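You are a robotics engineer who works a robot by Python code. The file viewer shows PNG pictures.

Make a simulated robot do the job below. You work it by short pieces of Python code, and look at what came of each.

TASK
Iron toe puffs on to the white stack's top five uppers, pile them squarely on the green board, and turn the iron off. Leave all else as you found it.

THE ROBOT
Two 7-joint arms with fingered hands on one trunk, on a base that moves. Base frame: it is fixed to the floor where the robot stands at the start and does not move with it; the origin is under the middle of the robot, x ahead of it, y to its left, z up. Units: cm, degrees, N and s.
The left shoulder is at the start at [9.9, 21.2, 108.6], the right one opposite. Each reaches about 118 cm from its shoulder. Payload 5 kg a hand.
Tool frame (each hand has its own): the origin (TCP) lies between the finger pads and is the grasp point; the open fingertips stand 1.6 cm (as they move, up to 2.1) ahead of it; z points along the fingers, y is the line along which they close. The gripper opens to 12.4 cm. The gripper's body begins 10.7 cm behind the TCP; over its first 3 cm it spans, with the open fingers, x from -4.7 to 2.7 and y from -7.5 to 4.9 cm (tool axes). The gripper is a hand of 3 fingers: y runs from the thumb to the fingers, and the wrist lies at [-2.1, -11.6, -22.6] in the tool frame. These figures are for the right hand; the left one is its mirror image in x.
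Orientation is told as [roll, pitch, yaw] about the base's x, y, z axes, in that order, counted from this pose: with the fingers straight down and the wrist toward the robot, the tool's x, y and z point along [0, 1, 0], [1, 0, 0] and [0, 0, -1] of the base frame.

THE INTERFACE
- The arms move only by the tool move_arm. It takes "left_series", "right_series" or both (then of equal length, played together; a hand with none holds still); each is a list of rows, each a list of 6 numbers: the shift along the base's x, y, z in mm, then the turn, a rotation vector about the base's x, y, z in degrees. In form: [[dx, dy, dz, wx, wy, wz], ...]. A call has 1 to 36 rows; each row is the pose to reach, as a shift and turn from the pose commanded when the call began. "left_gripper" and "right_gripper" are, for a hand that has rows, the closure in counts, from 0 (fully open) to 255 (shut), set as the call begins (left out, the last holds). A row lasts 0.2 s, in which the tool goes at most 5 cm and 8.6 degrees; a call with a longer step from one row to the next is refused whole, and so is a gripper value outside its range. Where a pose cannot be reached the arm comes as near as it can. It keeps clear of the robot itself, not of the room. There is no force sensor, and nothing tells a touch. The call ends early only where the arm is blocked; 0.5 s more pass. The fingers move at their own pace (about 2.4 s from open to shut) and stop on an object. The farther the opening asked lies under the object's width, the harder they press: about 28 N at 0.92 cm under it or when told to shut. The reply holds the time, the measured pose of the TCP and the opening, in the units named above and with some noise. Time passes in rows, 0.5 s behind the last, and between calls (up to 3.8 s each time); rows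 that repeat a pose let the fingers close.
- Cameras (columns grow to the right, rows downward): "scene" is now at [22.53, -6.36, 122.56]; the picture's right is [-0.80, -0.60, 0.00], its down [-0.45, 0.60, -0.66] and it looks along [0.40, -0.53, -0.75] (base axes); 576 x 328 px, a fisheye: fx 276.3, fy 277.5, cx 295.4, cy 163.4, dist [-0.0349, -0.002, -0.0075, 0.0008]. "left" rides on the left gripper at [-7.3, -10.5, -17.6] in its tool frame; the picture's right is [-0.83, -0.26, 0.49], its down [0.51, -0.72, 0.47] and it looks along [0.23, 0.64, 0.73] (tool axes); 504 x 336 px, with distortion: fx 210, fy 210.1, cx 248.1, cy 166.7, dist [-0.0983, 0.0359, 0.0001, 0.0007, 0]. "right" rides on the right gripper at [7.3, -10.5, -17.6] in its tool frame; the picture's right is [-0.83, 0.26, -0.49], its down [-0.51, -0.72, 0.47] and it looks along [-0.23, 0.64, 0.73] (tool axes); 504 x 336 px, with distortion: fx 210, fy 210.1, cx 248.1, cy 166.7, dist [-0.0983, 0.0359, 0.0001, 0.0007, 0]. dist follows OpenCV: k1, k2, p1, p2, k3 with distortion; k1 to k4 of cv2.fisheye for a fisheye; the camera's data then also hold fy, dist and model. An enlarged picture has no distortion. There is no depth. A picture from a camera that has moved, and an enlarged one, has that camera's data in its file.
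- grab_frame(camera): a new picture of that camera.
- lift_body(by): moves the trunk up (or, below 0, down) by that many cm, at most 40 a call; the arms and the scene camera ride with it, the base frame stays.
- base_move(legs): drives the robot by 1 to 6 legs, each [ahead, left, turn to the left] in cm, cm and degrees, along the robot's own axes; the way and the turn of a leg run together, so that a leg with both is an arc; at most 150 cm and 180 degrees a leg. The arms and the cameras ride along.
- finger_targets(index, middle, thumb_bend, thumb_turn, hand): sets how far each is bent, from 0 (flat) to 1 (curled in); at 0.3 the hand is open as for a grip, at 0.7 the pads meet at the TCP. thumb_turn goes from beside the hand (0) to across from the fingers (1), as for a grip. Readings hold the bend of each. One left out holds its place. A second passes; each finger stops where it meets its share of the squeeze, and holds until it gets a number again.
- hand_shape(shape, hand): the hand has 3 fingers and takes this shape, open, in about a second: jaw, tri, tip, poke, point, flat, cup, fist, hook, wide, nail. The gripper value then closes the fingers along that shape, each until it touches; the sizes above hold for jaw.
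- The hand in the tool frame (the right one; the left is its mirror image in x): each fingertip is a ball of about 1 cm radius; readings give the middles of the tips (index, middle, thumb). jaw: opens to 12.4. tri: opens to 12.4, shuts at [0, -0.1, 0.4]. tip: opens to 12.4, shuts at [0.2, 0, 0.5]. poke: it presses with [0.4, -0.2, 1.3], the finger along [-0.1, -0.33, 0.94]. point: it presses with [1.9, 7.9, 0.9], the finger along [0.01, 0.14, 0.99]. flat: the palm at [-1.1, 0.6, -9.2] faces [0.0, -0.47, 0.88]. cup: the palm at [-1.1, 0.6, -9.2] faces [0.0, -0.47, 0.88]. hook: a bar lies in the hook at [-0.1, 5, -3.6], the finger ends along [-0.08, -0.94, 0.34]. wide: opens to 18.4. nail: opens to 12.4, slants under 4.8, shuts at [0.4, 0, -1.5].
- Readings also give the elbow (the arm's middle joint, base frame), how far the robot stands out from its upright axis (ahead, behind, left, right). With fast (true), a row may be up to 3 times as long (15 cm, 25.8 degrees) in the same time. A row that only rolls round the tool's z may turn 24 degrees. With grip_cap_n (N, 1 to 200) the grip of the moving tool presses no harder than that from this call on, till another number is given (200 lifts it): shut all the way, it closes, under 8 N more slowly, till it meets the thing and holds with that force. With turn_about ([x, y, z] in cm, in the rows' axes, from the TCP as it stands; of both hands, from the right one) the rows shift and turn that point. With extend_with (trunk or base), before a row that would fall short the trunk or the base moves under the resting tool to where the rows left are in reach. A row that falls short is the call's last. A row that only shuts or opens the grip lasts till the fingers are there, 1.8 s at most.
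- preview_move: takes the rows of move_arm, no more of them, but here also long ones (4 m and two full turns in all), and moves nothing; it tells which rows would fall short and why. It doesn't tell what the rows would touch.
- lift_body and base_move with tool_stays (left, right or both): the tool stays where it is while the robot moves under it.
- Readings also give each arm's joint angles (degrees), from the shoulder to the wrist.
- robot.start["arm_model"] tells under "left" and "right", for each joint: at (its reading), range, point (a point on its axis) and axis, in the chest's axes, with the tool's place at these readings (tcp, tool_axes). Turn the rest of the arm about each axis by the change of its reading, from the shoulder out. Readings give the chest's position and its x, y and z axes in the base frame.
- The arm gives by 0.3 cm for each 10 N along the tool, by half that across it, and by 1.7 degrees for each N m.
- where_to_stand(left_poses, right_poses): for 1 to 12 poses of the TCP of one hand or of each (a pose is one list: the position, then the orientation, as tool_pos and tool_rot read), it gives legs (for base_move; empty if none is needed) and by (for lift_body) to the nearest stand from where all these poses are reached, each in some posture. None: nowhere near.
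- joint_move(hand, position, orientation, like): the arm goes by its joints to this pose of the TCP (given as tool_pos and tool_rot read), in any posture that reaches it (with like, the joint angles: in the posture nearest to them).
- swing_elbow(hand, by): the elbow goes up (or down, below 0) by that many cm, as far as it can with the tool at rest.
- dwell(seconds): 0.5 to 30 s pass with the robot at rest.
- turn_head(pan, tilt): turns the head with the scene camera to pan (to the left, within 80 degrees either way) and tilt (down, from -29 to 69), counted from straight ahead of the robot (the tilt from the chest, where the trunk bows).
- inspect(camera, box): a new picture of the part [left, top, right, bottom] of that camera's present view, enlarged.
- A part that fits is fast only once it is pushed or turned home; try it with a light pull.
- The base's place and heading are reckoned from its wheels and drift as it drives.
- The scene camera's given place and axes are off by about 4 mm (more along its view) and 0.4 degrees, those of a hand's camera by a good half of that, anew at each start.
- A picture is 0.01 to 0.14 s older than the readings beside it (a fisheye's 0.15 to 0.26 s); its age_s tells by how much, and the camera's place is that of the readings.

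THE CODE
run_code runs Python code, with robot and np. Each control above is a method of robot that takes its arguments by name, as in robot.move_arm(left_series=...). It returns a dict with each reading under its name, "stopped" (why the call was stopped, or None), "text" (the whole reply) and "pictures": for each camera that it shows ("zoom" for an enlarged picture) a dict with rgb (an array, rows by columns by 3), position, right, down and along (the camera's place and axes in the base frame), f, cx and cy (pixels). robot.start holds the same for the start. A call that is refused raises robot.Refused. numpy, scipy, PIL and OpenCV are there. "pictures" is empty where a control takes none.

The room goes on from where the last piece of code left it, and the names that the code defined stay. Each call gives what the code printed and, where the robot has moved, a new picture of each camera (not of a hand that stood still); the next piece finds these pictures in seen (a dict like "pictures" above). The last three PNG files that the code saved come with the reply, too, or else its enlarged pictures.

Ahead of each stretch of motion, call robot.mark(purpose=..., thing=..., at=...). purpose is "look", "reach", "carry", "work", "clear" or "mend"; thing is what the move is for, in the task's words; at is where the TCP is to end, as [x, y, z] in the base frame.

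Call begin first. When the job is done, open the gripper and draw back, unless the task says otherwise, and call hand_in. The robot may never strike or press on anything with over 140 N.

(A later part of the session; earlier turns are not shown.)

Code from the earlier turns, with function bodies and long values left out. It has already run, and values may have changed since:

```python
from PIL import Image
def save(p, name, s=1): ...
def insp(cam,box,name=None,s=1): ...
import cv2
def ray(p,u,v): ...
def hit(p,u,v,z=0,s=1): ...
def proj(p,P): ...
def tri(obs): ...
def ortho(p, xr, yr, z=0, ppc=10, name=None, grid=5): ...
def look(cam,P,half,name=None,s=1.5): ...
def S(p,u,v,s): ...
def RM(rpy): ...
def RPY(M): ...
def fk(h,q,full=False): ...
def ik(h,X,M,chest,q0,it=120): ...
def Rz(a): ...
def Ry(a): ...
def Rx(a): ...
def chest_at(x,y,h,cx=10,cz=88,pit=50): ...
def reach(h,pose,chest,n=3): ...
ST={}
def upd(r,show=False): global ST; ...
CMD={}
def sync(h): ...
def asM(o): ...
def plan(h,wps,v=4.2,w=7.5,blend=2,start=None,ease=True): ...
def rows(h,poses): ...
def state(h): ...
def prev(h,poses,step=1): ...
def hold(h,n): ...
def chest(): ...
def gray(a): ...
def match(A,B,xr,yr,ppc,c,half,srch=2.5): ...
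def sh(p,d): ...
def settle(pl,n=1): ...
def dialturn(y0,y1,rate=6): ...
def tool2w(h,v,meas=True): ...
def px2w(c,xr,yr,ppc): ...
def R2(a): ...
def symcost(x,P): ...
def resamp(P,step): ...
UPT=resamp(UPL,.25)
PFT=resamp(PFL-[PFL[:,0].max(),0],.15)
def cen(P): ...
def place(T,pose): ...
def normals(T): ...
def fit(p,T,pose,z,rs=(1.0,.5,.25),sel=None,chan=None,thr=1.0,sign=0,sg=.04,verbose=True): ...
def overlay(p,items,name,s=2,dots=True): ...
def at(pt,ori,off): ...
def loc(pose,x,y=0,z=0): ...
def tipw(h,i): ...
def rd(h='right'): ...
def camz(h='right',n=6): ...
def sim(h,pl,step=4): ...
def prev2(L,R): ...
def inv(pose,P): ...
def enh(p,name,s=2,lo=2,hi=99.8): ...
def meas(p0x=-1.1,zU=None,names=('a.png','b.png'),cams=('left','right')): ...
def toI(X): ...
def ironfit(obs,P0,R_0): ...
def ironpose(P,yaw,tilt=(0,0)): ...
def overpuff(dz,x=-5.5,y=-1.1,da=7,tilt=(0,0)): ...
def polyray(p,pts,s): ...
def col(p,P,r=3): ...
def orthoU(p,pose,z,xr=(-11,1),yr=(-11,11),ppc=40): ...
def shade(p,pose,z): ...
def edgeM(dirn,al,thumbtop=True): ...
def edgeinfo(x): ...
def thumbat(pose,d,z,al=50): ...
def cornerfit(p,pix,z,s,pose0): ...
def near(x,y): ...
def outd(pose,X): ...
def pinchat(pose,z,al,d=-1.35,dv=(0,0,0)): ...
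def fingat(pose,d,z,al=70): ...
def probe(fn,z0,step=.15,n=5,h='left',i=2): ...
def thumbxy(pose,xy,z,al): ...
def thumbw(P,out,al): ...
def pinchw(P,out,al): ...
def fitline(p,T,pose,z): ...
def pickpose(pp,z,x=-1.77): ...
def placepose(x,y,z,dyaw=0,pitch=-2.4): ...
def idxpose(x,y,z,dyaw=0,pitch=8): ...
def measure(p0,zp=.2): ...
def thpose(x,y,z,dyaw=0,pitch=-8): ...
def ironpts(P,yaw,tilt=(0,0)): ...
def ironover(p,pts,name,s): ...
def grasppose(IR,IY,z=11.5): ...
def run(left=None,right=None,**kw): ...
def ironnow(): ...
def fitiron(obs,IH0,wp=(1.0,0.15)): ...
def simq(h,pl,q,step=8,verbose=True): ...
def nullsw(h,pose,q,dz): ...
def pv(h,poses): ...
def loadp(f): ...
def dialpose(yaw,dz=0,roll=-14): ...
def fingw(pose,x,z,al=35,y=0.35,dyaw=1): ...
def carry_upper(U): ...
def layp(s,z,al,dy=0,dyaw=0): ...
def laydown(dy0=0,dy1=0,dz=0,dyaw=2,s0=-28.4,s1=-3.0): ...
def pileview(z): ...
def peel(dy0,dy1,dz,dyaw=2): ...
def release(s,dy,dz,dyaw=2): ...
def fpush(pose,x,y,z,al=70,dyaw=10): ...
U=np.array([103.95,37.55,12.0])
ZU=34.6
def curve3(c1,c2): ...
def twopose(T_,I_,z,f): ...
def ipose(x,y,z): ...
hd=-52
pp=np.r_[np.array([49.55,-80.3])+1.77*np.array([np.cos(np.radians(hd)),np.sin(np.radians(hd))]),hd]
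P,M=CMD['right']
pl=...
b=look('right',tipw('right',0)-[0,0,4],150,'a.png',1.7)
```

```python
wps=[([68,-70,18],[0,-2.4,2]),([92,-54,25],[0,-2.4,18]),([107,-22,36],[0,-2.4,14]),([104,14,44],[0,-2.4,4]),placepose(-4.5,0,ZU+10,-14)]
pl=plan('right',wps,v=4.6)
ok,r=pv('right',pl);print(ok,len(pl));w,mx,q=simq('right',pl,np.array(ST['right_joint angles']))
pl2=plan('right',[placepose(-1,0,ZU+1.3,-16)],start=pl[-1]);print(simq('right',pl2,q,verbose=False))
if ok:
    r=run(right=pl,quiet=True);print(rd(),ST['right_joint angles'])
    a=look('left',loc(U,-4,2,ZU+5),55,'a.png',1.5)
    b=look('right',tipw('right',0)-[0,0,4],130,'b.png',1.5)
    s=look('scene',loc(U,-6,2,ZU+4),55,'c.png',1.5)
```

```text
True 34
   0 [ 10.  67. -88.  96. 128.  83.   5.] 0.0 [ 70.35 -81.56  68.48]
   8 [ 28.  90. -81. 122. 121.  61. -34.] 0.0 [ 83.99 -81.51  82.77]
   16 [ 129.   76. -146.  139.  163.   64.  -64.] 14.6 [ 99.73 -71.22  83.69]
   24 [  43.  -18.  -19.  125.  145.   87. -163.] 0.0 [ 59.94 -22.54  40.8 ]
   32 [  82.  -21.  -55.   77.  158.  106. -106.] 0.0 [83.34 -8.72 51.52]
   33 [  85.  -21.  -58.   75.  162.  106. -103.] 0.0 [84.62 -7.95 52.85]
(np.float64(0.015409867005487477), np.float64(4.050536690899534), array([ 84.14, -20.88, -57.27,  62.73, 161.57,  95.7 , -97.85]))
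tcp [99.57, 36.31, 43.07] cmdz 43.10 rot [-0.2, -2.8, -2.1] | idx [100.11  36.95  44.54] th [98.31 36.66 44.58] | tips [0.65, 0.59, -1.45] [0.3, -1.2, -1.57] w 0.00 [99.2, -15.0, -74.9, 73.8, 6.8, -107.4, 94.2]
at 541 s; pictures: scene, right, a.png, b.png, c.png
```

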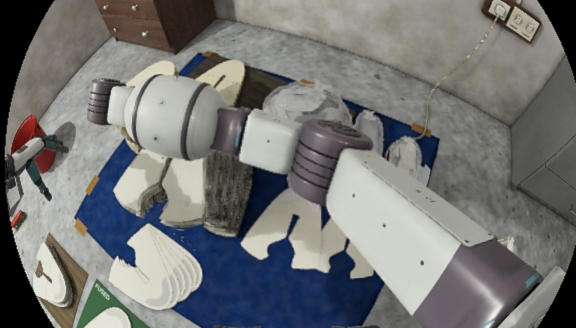

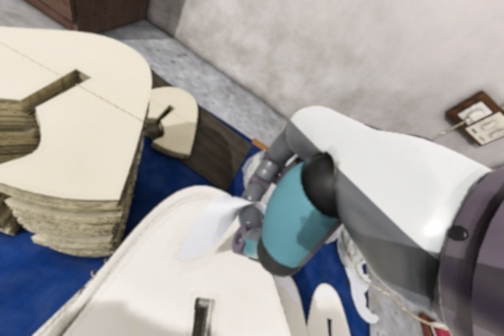

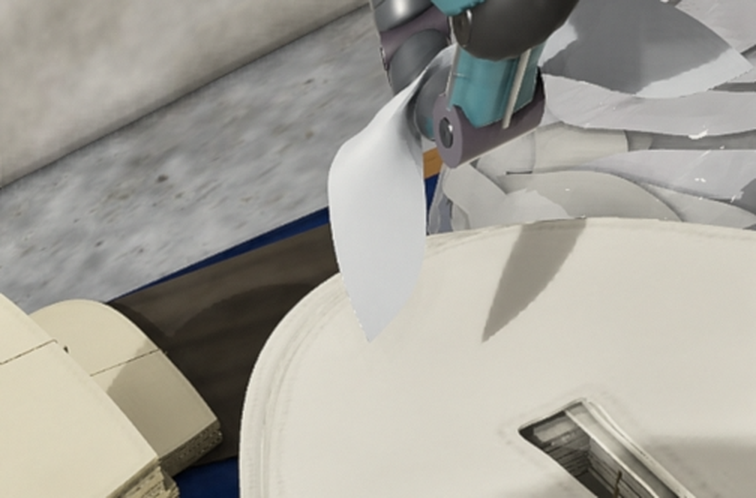

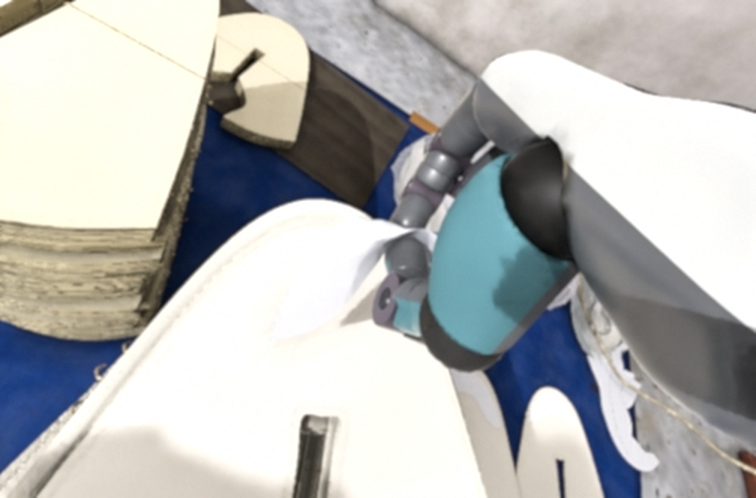

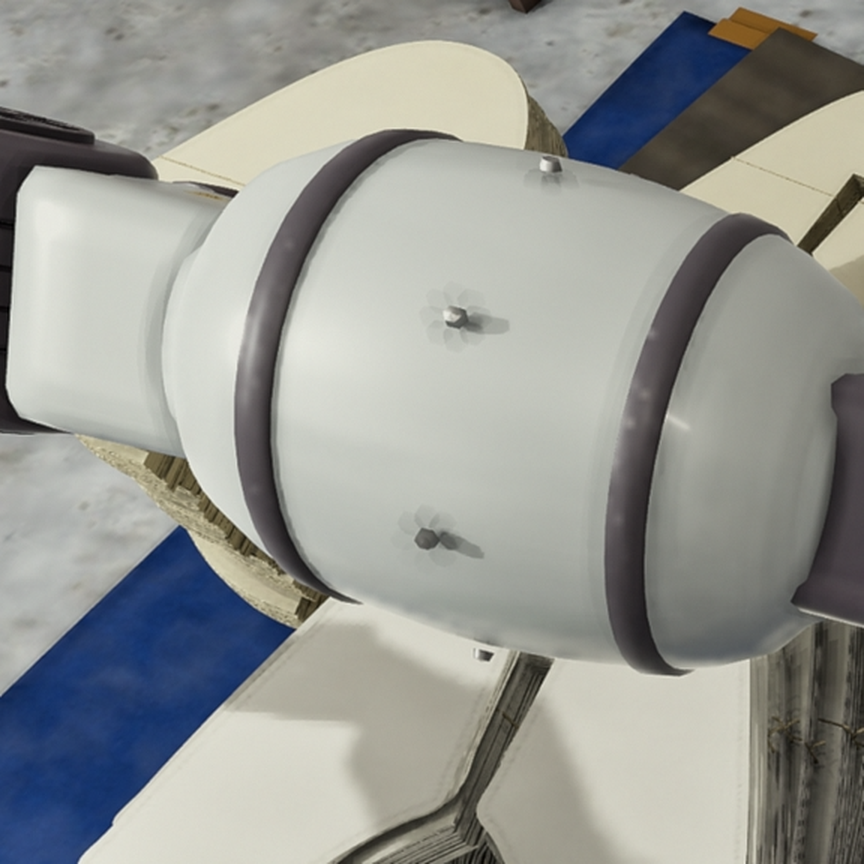

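```python
X,e=tri([S(a,370,341,1.5),S(b,272,337,1.5)]);print(X,e,inv(U,X[None]),X[2]-ZU)
a2=look('left',loc(U,-6,0,ZU+5),85,'a.png',1.5)
b2=look('right',loc(U,-8,2,ZU+2),110,'b.png',1.5)
print(PFT[:,0].min(),PFT[:,0].max(),PFT[:,1].min(),PFT[:,1].max(),PFT[PFT[:,1].argmax()])
uL=fit(a2,UPT,U,ZU,rs=(.3,.15),sel=(UPT[:,1]>-2));print(uL,U)
overlay(a2,[(UPT,U,ZU),(PFT,np.r_[loc(U,-1,0)[:2],U[2]],ZU)],'c.png',1.5)
```

```text
[93.49 40.63 39.77] [0.17302700369684662, 0.1730270036968371] [[-9.59  5.18]] 5.171118859614353
-7.261922137862195 -0.019313641867903478 -7.634933602028605 7.640927739861026 [-7.1   7.64]
fit [103.9   37.19  10.61] n 175 / 321 inl 127 med 0.033
[103.9   37.19  10.61] [103.95  37.55  12.  ]
at 541 s; pictures: a.png, b.png, c.png
```

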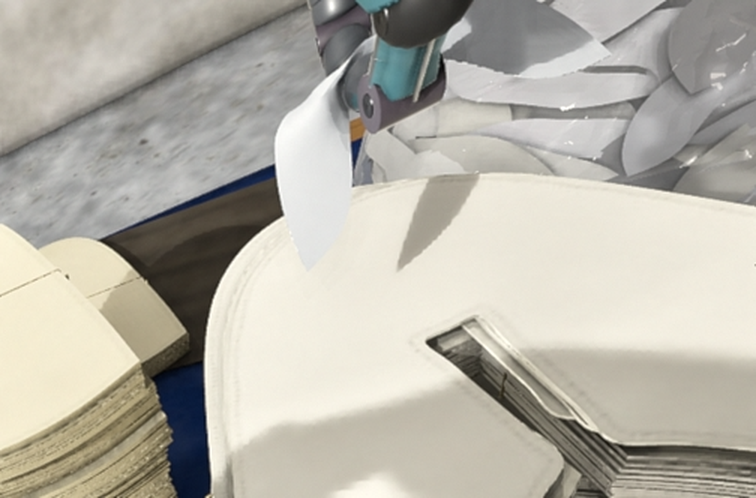

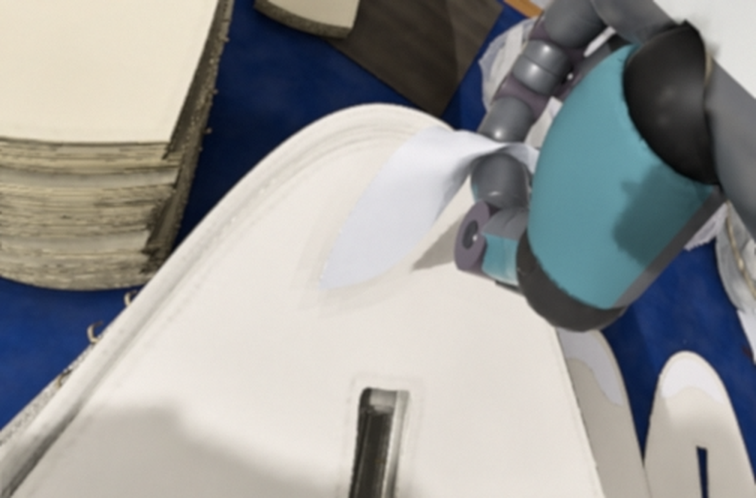

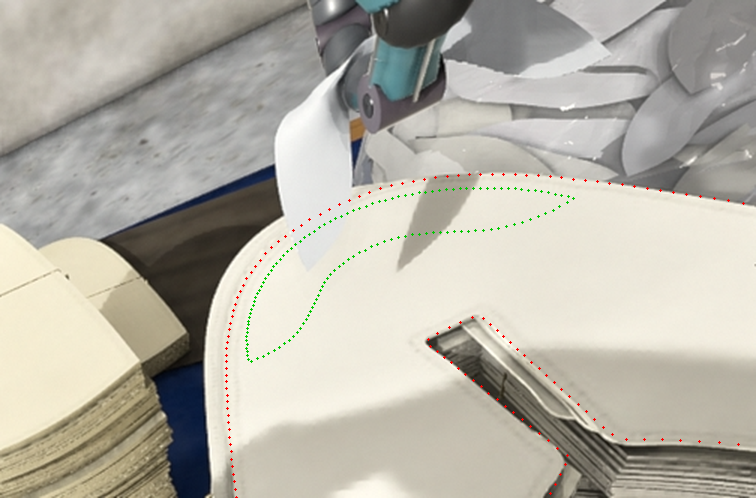

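```python
pin=(tipw('right',0)+tipw('right',2))/2-[0,0,.3];print('pin',inv(U,pin[None]),pin[2]-ZU)
a3=look('left',pin+[0,-2,0],50,'a.png',1.5)
o,d=ray(a2,(610+.5)/1.5-.5,(55+.5)/1.5-.5);d=d/np.linalg.norm(d)
t0=(pin-o)@d;dd=np.linalg.norm(o+t0*d-pin);print(dd)
for L in (8.7,9.2):
  for sg in (1,-1):
    Y=o+d*(t0+sg*np.sqrt(max(L*L-dd*dd,0)));print(L,sg,inv(U,Y[None])-inv(U,pin[None]),Y[2]-pin[2],np.linalg.norm(Y-X))
```

```text
pin [[-4.79  0.26]] 9.661632819217033
8.43913221584793
8.7 1 [[-4.44 -7.14]] -2.238100494212226 12.279027698684509
8.7 -1 [[-7.21 -4.87]] 0.017908371448278615 11.052282462078056
9.2 1 [[-3.43 -7.97]] -3.06443269558212 13.046380623309513
9.2 -1 [[-8.22 -4.04]] 0.8442405728181726 10.982687352299232
at 541 s; pictures: a.png
```

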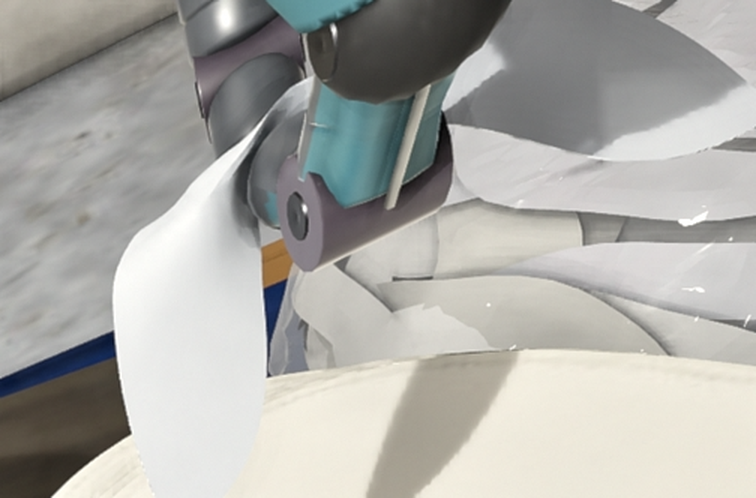

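```python
wps=[placepose(-2.5,1.7,ZU+5.4,-18),(*placepose(-1.7,0.6,ZU+3.2,-18),.9),(*placepose(-1.1,0,ZU+1.5,-18),.6)]
pl=plan('right',wps,v=1.6,w=4,blend=1.5);assert pv('right',pl)[0]
r=run(right=pl,quiet=True);print(rd())
print(inv(U,((tipw('right',0)+tipw('right',2))/2)[None]))
a=look('left',loc(U,-4,0,ZU+1),50)
b=look('right',loc(U,-7,2,ZU),110)
tg=np.r_[loc(U,-1,0)[:2],U[2]]
overlay(a,[(UPT,U,ZU),(PFT,tg,ZU)],'a.png',1.6);overlay(b,[(UPT,U,ZU),(PFT,tg,ZU)],'b.png',1.6)
```

```text
tcp [102.91, 37.04, 34.4] cmdz 34.60 rot [-0.1, -2.4, -6.2] | idx [103.51  37.63  35.87] th [101.69  37.48  35.92] | tips [0.65, 0.59, -1.45] [0.3, -1.2, -1.57] w 0.00
[[-1.32  0.29]]
at 543 s; pictures: scene, right, a.png, b.png
```

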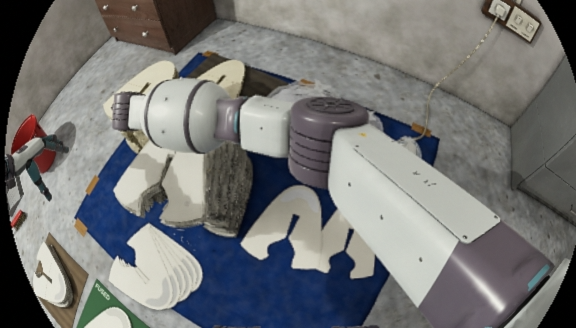

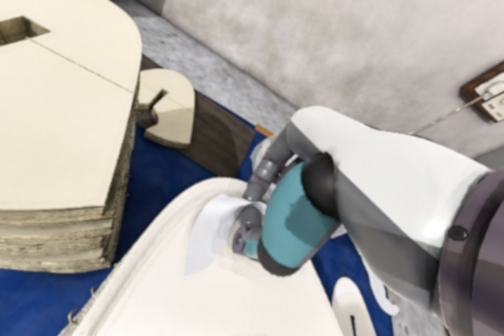

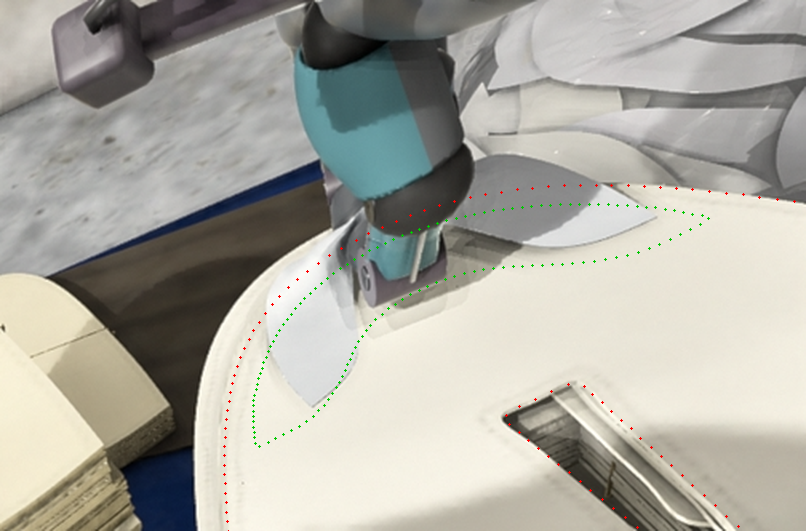

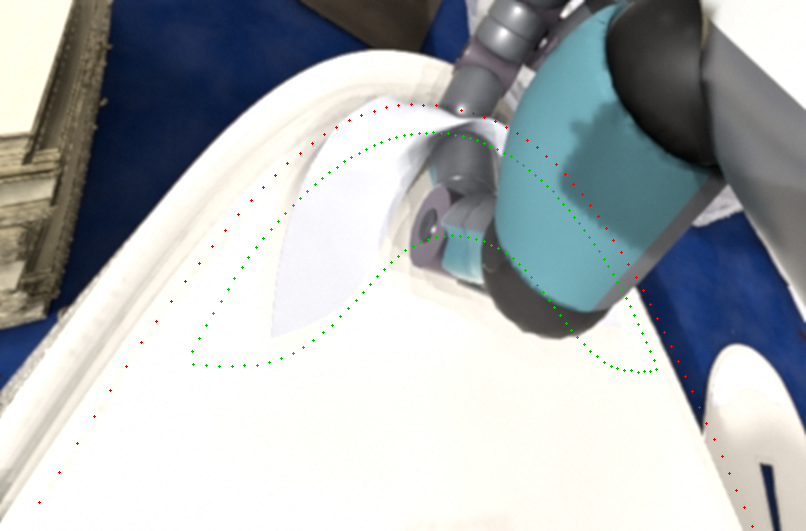

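```python
for p_,uv in ((a,(313,406)),(a,(657,218)),(b,(272,337)),(b,(622,326))):
    print(inv(U,hit(p_,*uv,ZU+.1,1.6)[None]))
X,e=tri([S(a,313,406,1.6),S(b,272,337,1.6)]);print(inv(U,X[None]),X[2]-ZU,e)
```

```text
[[-7.7   5.27]]
[[-7.13 -6.7 ]]
[[-7.61  5.8 ]]
[[-6.91 -6.24]]
[[-7.63  5.51]] 0.009950390054406455 [0.2616670600644288, 0.26166706006443347]
at 543 s; pictures: none, as the robot has not moved
```

```python
pl=plan('right',[placepose(-1.1,-0.1,ZU+1.4,-21)],v=.5,w=3,blend=1)
r=run(right=pl,quiet=True)
robot.mark(purpose="clear",thing="toe puff",at=list(map(float,placepose(-1.1,0,ZU+4.5,-10)[0])))
pl=[pl[-1]]*2+plan('right',[(*placepose(-1.1,-0.1,ZU+2.6,-21),.4),placepose(-1.5,0,ZU+5,-12)],v=1,w=4,blend=1)
r=run(right=pl,rg=160,grip_cap_n=8,quiet=True);print(rd())
a=look('left',loc(U,-4,0,ZU+1),50)
b=look('right',loc(U,-7,2,ZU),110)
overlay(a,[(UPT,U,ZU),(PFT,tg,ZU)],'a.png',1.6);overlay(b,[(UPT,U,ZU),(PFT,tg,ZU)],'b.png',1.6)
```

```text
tcp [102.48, 36.98, 37.73] cmdz 38.10 rot [-0.1, -2.8, -0.1] | idx [105.74  37.27  39.25] th [99.03 37.25 39.11] | tips [0.29, 3.33, -1.36] [0.26, -3.38, -1.55] w 4.54
at 547 s; pictures: scene, right, a.png, b.png
```

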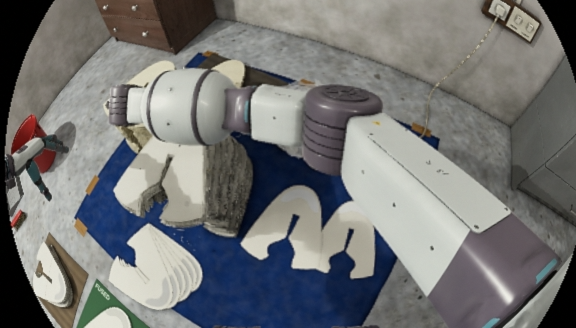

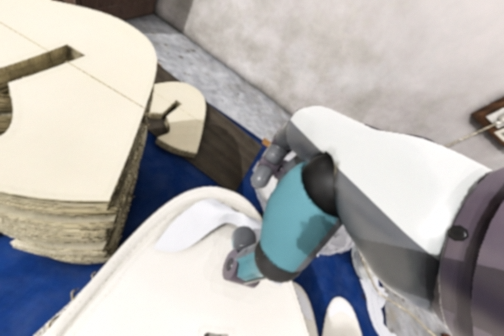

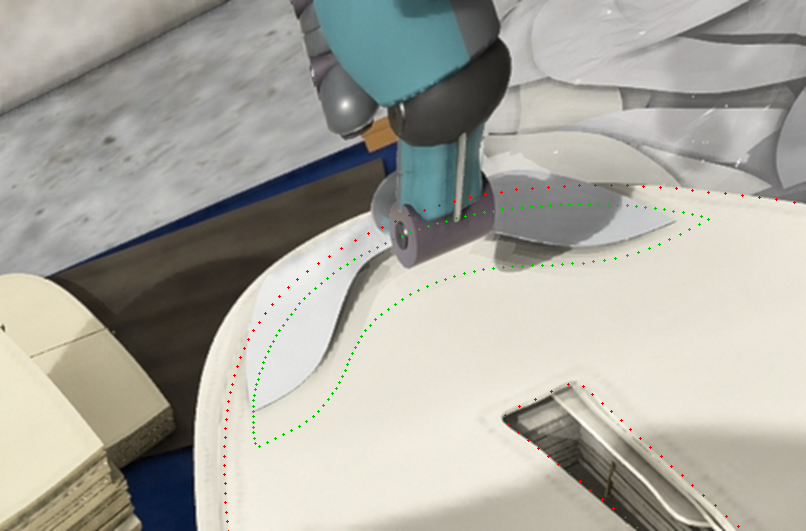

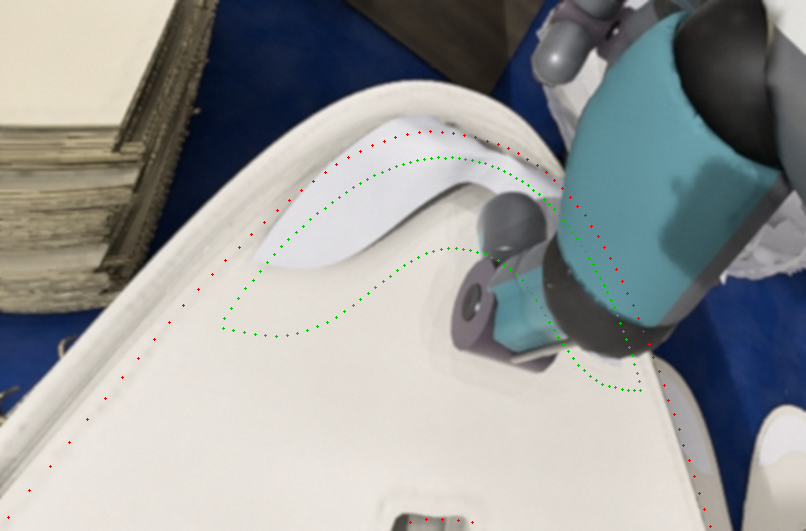

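```python
for p_,uv in ((a,(252,412)),(a,(676,221)),(b,(257,259)),(b,(410,116)),(b,(467,183)),(b,(490,145))):
    print(uv,inv(U,hit(p_,*uv,ZU+.1,1.6)[None]),inv(U,hit(p_,*uv,ZU+.8,1.6)[None]))
b=look('right',loc(U,-1,0,ZU),45,'b.png',1.6);a=look('left',loc(U,-1,0,ZU+1),25,'a.png',1.6)
```

```text
(252, 412) [[-6.43  7.01]] [[-7.15  7.26]]
(676, 221) [[-7.69 -6.95]] [[-8.39 -6.4 ]]
(257, 259) [[-6.28  7.25]] [[-6.44  7.32]]
(410, 116) [[-0.05  3.41]] [[-0.43  3.61]]
(467, 183) [[-2.1   0.62]] [[-2.41  0.92]]
(490, 145) [[-0.23 -0.2 ]] [[-0.6   0.13]]
at 547 s; pictures: b.png, a.png
```

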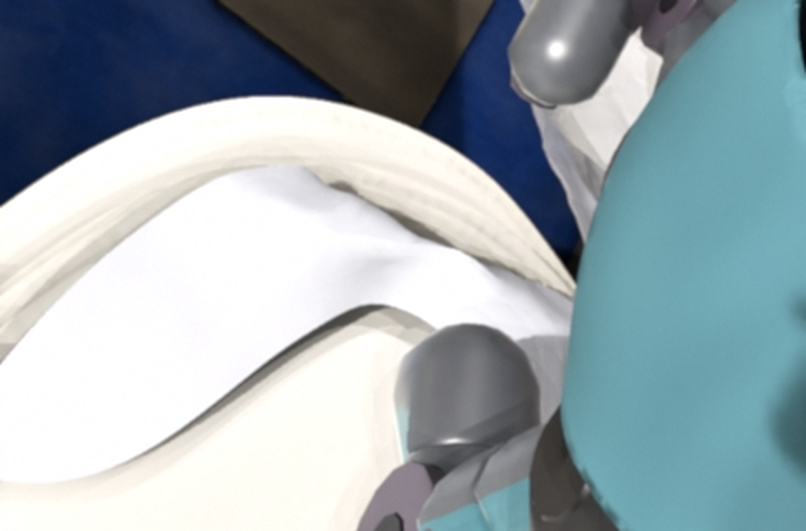

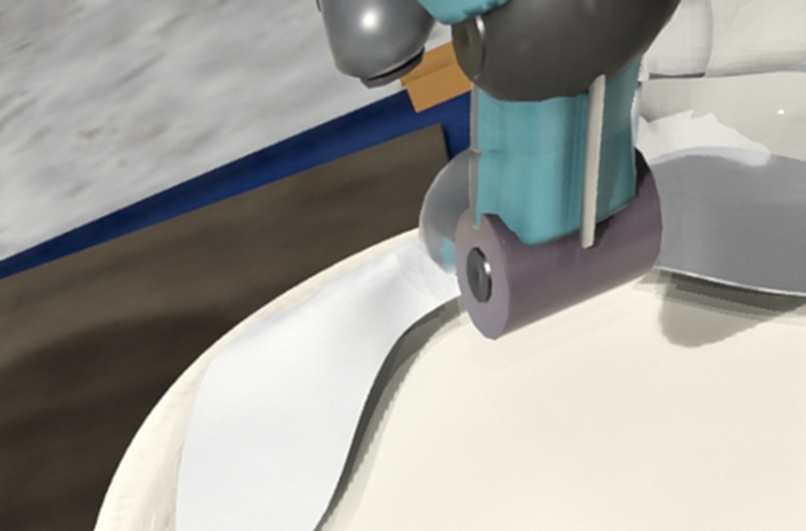

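```python
robot.mark(purpose="work",thing="toe puff",at=list(map(float,idxpose(-2.7,0.4,1.0)[0])))
pl=plan('right',[idxpose(-0.7,0.4,3.2)],v=1.0,w=4,blend=1.5);assert pv('right',pl)[0]
r=run(right=pl,rg=125,quiet=True);print(rd());print(inv(U,tipw('right',0)[None]),tipw('right',0)[2]-ZU)
a=look('left',loc(U,-2,0,ZU+1),35,'a.png',1.6)
```

```text
tcp [99.08, 36.93, 37.94] cmdz 38.18 rot [0.0, 7.8, 11.8] | idx [103.03  37.81  37.65] th [94.99 36.13 38.87] | tips [0.05, 4.05, -0.26] [0.05, -4.26, -0.36] w 6.35
[[-0.84  0.44]] 3.0479463701636362
at 549 s; pictures: scene, right, a.png
```

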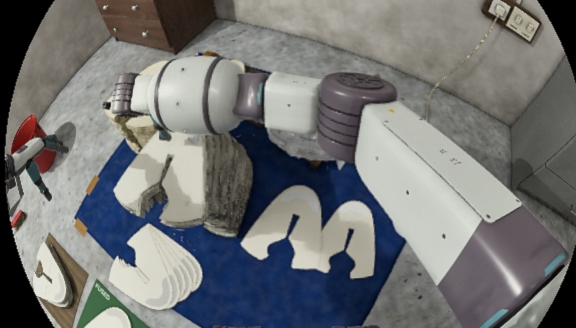

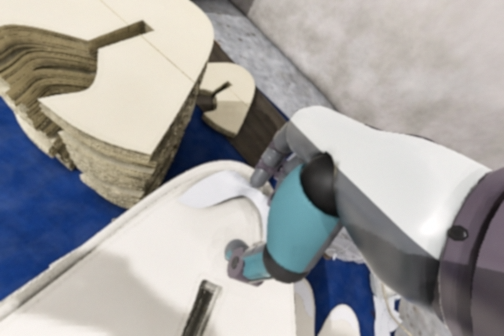

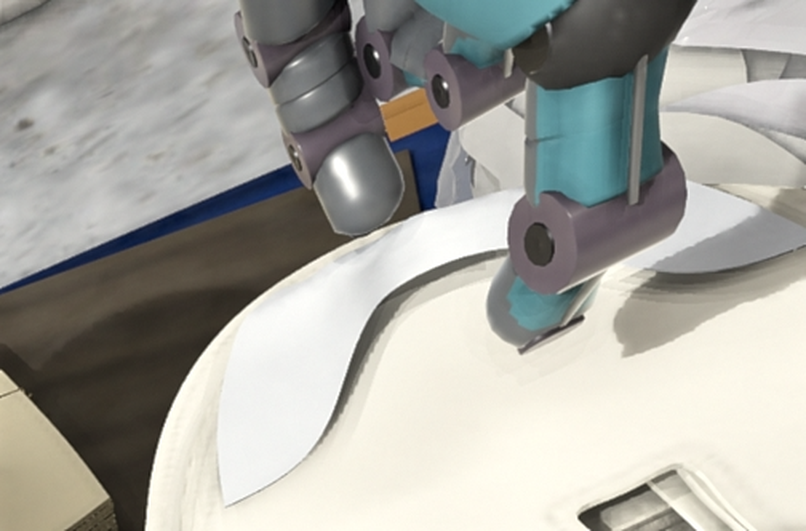

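```python
dz=.12
wps=[(*idxpose(-0.75,0.4,2.3+dz),.6),(*idxpose(-1.05,0.4,1.75+dz),.35),(*idxpose(-1.85,0.4,1.25+dz),.35),(*idxpose(-2.6,0.4,1.0+dz),.35)]
pl=plan('right',wps,v=.5,w=4,blend=1);assert pv('right',pl)[0]
r=run(right=pl,quiet=True);print(inv(U,tipw('right',0)[None]),tipw('right',0)[2]-ZU)
a=look('left',loc(U,-4,0,ZU+1),45)
b=look('right',loc(U,-7,2,ZU),110)
overlay(a,[(UPT,U,ZU),(PFT,tg,ZU)],'a.png',1.6);overlay(b,[(UPT,U,ZU),(PFT,tg,ZU)],'b.png',1.6)
```

```text
[[-2.69  0.77]] 0.8979463701636377
at 551 s; pictures: scene, right, a.png, b.png
```

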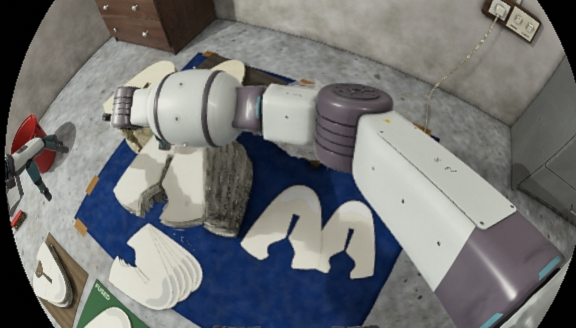

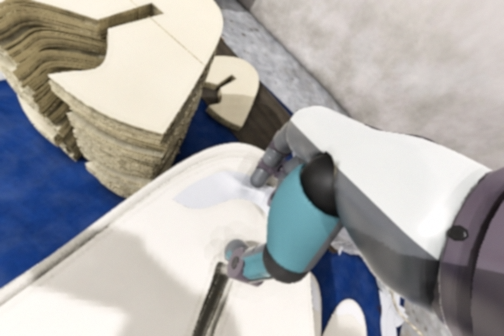

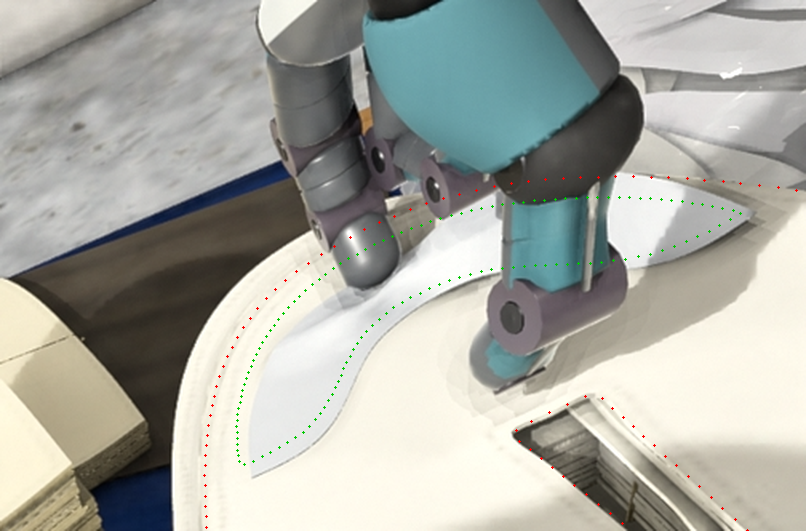

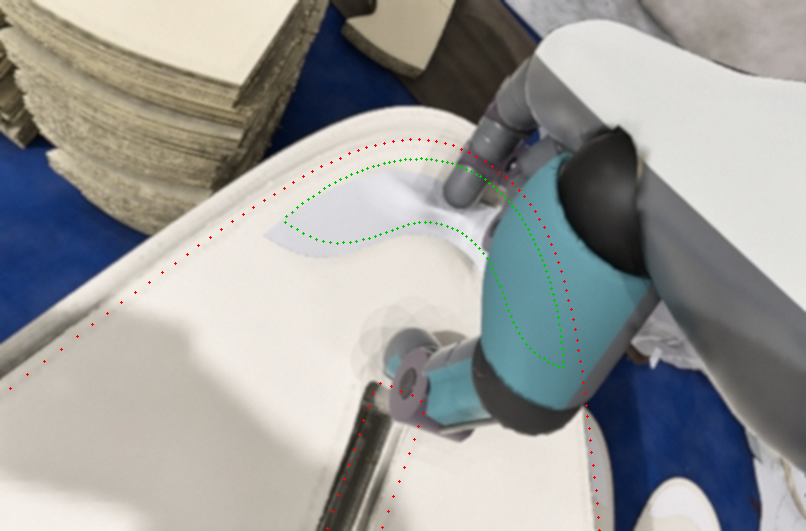

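```python
pl=plan('right',[(*idxpose(-2.5,0.4,2.2),.6),idxpose(-2.0,-0.5,5.5)],v=1.5,w=4,blend=1);assert pv('right',pl)[0]
r=run(right=pl,quiet=True)
a,bb=measure((-1.4,0,2))
c=look('right',loc(U,-2.5,0,ZU),45,'c.png',1.6)
```

```text
fit [102.54  37.73  18.46] n 190 / 210 inl 133 med 0.035
fit [102.52  37.88  16.64] n 144 / 210 inl 119 med 0.023
upper [103.91  37.03   9.18] puff [[-1.24  0.91]] 9.3 | U [[-1.34  0.47]] 6.5
upper [103.72  38.23  12.77] puff [[-1.25 -0.08]] 3.9 | U [[-1.33  0.62]] 4.6
at 553 s; pictures: scene, right, a.png, b.png, c.png
```

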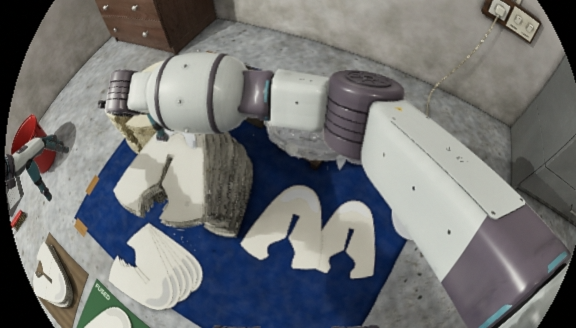

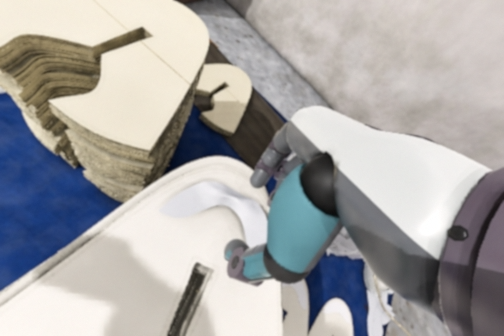

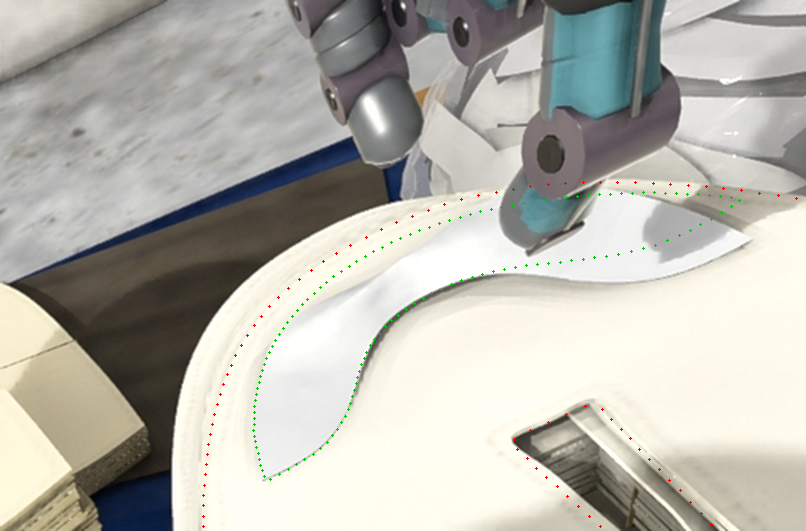

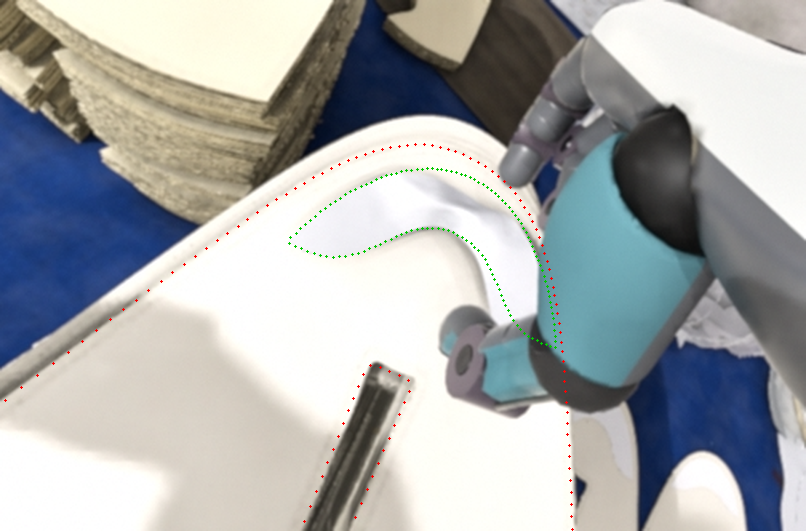

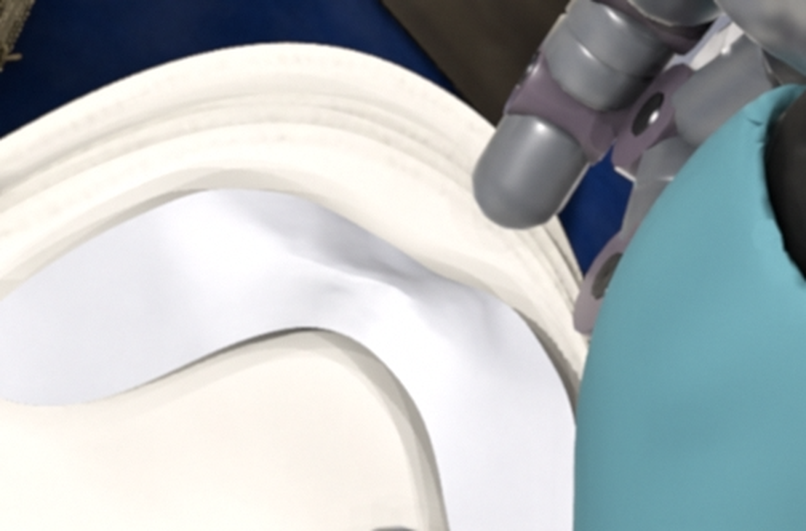

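```python
for p_,uv,z in ((a,(263,480),.1),(a,(750,239),.1),(bb,(289,243),.1)):
    print(uv,inv(U,hit(p_,*uv,ZU+z,1.6)[None]))
for uv,z in (((420,262),.15),((380,243),.15),((330,212),.15),((470,287),.15),((352,340),.5),((320,328),.5),((390,372),.5)):
    print(uv,inv(U,hit(c,*uv,ZU+z,1.6)[None]))
def oloc(p,pose,xr,yr,z,ppc,name,items=(),gain=None):
    H=int((xr[1]-xr[0])*ppc);W=int((yr[1]-yr[0])*ppc)
    X=xr[1]-(np.arange(H)+.5)/ppc;Y=yr[1]-(np.arange(W)+.5)/ppc
    XX,YY=np.meshgrid(X,Y,indexing='ij');Wd=place(np.c_[XX.ravel(),YY.ravel()],pose)
    uv=proj(p,np.c_[Wd,np.full(XX.size,z)]).reshape(H,W,2).astype(np.float32)
    im=cv2.remap(np.ascontiguousarray(p['rgb']).astype(np.uint8),uv[...,0],uv[...,1],cv2.INTER_CUBIC)
    if gain: im=np.clip((im.astype(float)-gain[0])*255/(gain[1]-gain[0]),0,255).astype(np.uint8)
    for x in np.arange(np.ceil(xr[0]),xr[1],1):
        r_=int((xr[1]-x)*ppc);cv2.line(im,(0,r_),(12,r_),(255,0,0),1);cv2.putText(im,'%g'%x,(14,r_+4),0,.4,(255,0,0),1)
        for y in np.arange(np.ceil(yr[0]),yr[1],1): cv2.circle(im,(int((yr[1]-y)*ppc),r_),1,(255,120,0),-1)
    for y in np.arange(np.ceil(yr[0]),yr[1],1):
        c_=int((yr[1]-y)*ppc);cv2.line(im,(c_,0),(c_,10),(255,0,0),1);cv2.putText(im,'%g'%y,(c_-5,22),0,.4,(255,0,0),1)
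    for T,col in items:
        for x,y in T[::3]: cv2.circle(im,(int((yr[1]-y)*ppc),int((xr[1]-x)*ppc)),1,col,-1)
    Image.fromarray(im).save(name)
oloc(bb,U,(-14,3),(-11,11),ZU+.05,40,'a.png',[(UPT,(255,0,0)),(PFT+[-1,0],(0,160,0))],gain=(170,255))
oloc(a,U,(-14,3),(-11,11),ZU+.05,40,'b.png',[(UPT,(255,0,0)),(PFT+[-1,0],(0,160,0))],gain=(170,255))
oloc(c,U,(-7,3),(-7,7),ZU+.05,60,'c.png',[(UPT,(255,0,0)),(PFT+[-1,0],(0,160,0))],gain=(190,255))
```

```text
(263, 480) [[-9.16  7.31]]
(750, 239) [[-9.25 -7.18]]
(289, 243) [[-9.1   7.56]]
(420, 262) [[-2.44 -0.26]]
(380, 243) [[-2.52  0.78]]
(330, 212) [[-2.46  2.12]]
(470, 287) [[-2.37 -1.6 ]]
(352, 340) [[-4.97  0.6 ]]
(320, 328) [[-5.07  1.34]]
(390, 372) [[-5.2  -0.45]]
at 553 s; pictures: a.png, b.png, c.png
```

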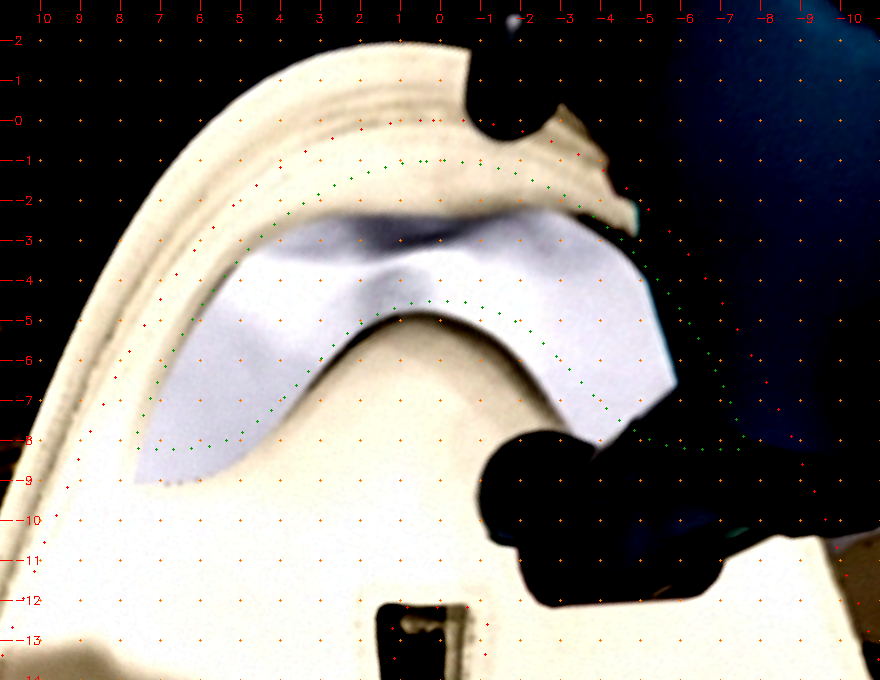

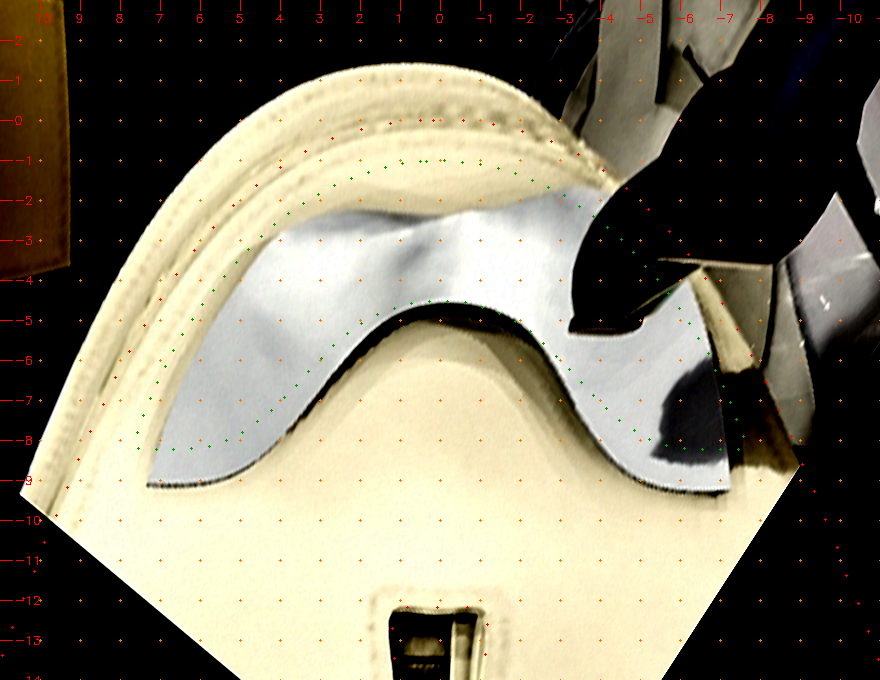

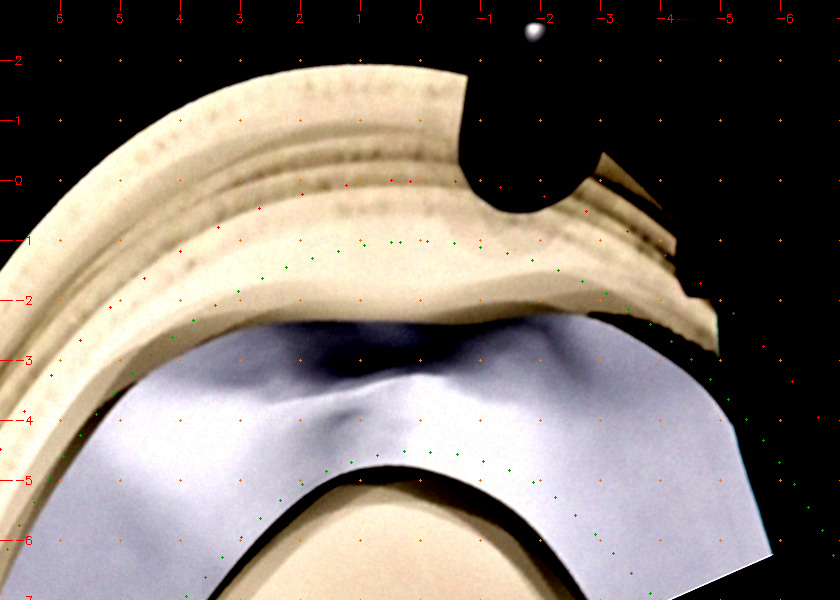

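```python
robot.mark(purpose="work",thing="toe puff",at=list(map(float,thpose(-3.0,0.2,1.0)[0])))
wps=[thpose(-3.8,0.1,3.2),(*thpose(-3.7,0.1,1.9),.7),(*thpose(-3.6,0.1,1.05),.4)]
pl=plan('right',wps,v=1.8,w=5,blend=1);assert pv('right',pl)[0]
r=run(right=pl,quiet=True);print(inv(U,tipw('right',2)[None]),tipw('right',2)[2]-ZU)
a=look('left',loc(U,-4,0,ZU+1),45)
bb=look('right',loc(U,-5,2,ZU),100)
oloc(bb,U,(-14,3),(-11,11),ZU+.05,40,'a.png',[(UPT,(255,0,0)),(PFT+[-1,0],(0,160,0))],gain=(150,255))
oloc(a,U,(-14,3),(-11,11),ZU+.05,40,'b.png',[(UPT,(255,0,0)),(PFT+[-1,0],(0,160,0))],gain=(150,255))
```

```text
[[-3.79  0.33]] 0.86595356634745
at 555 s; pictures: scene, right, a.png, b.png
```

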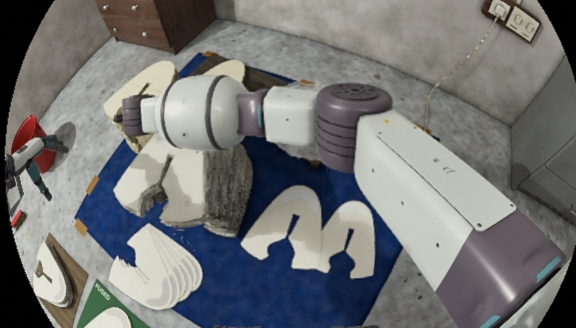

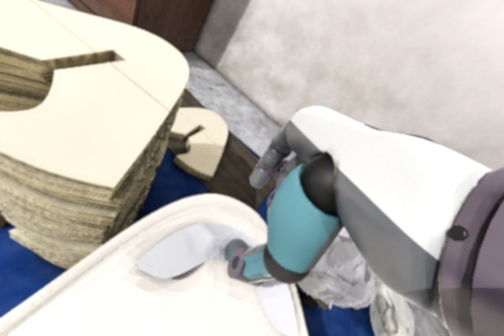

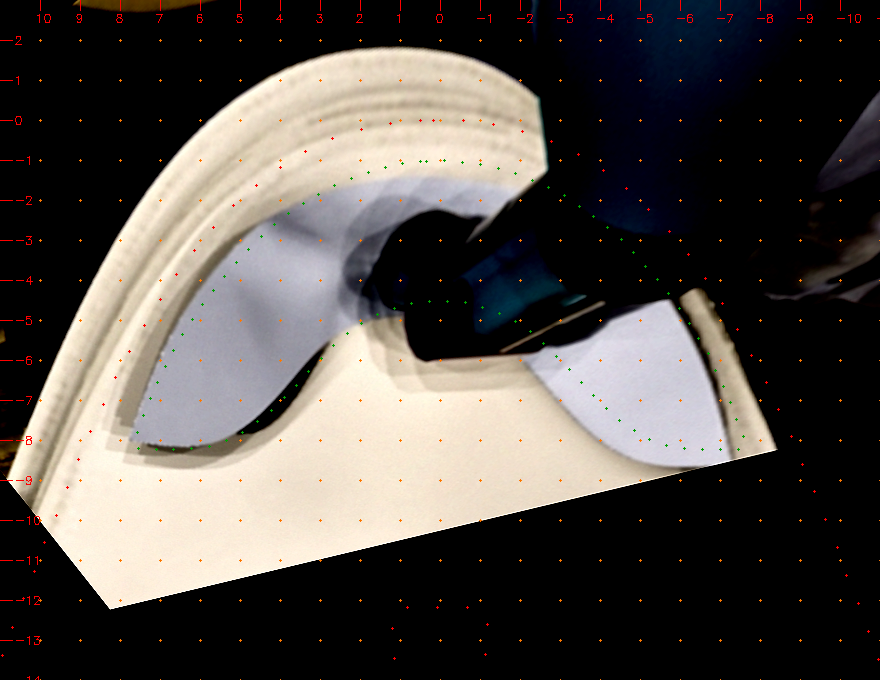

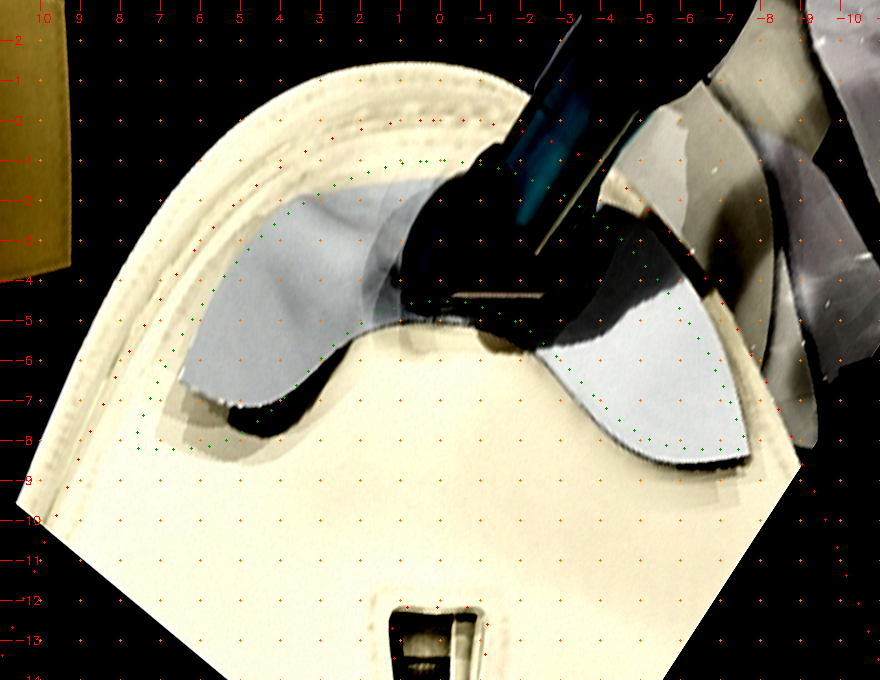

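```python
wps=[(*thpose(-3.05,0.1,1.05),.25)]
pl=plan('right',wps,v=.25,w=5,blend=1)
pl+=[pl[-1]]+plan('right',[(*thpose(-3.0,0.1,2.2),.4),thpose(-3.0,-1.5,6)],v=1.8,blend=1,start=pl[-1]);assert pv('right',pl)[0]
r=run(right=pl,quiet=True);print(inv(U,tipw('right',2)[None]),tipw('right',2)[2]-ZU)
a=look('left',loc(U,-4,0,ZU+1),45)
bb=look('right',loc(U,-5,2,ZU),100)
oloc(bb,U,(-14,3),(-11,11),ZU+.05,40,'a.png',[(UPT,(255,0,0)),(PFT+[-1,0],(0,160,0))],gain=(150,255))
oloc(a,U,(-14,3),(-11,11),ZU+.05,40,'b.png',[(UPT,(255,0,0)),(PFT+[-1,0],(0,160,0))],gain=(150,255))
```

```text
[[-2.95 -1.32]] 5.727241001949196
at 558 s; pictures: scene, right, a.png, b.png
```

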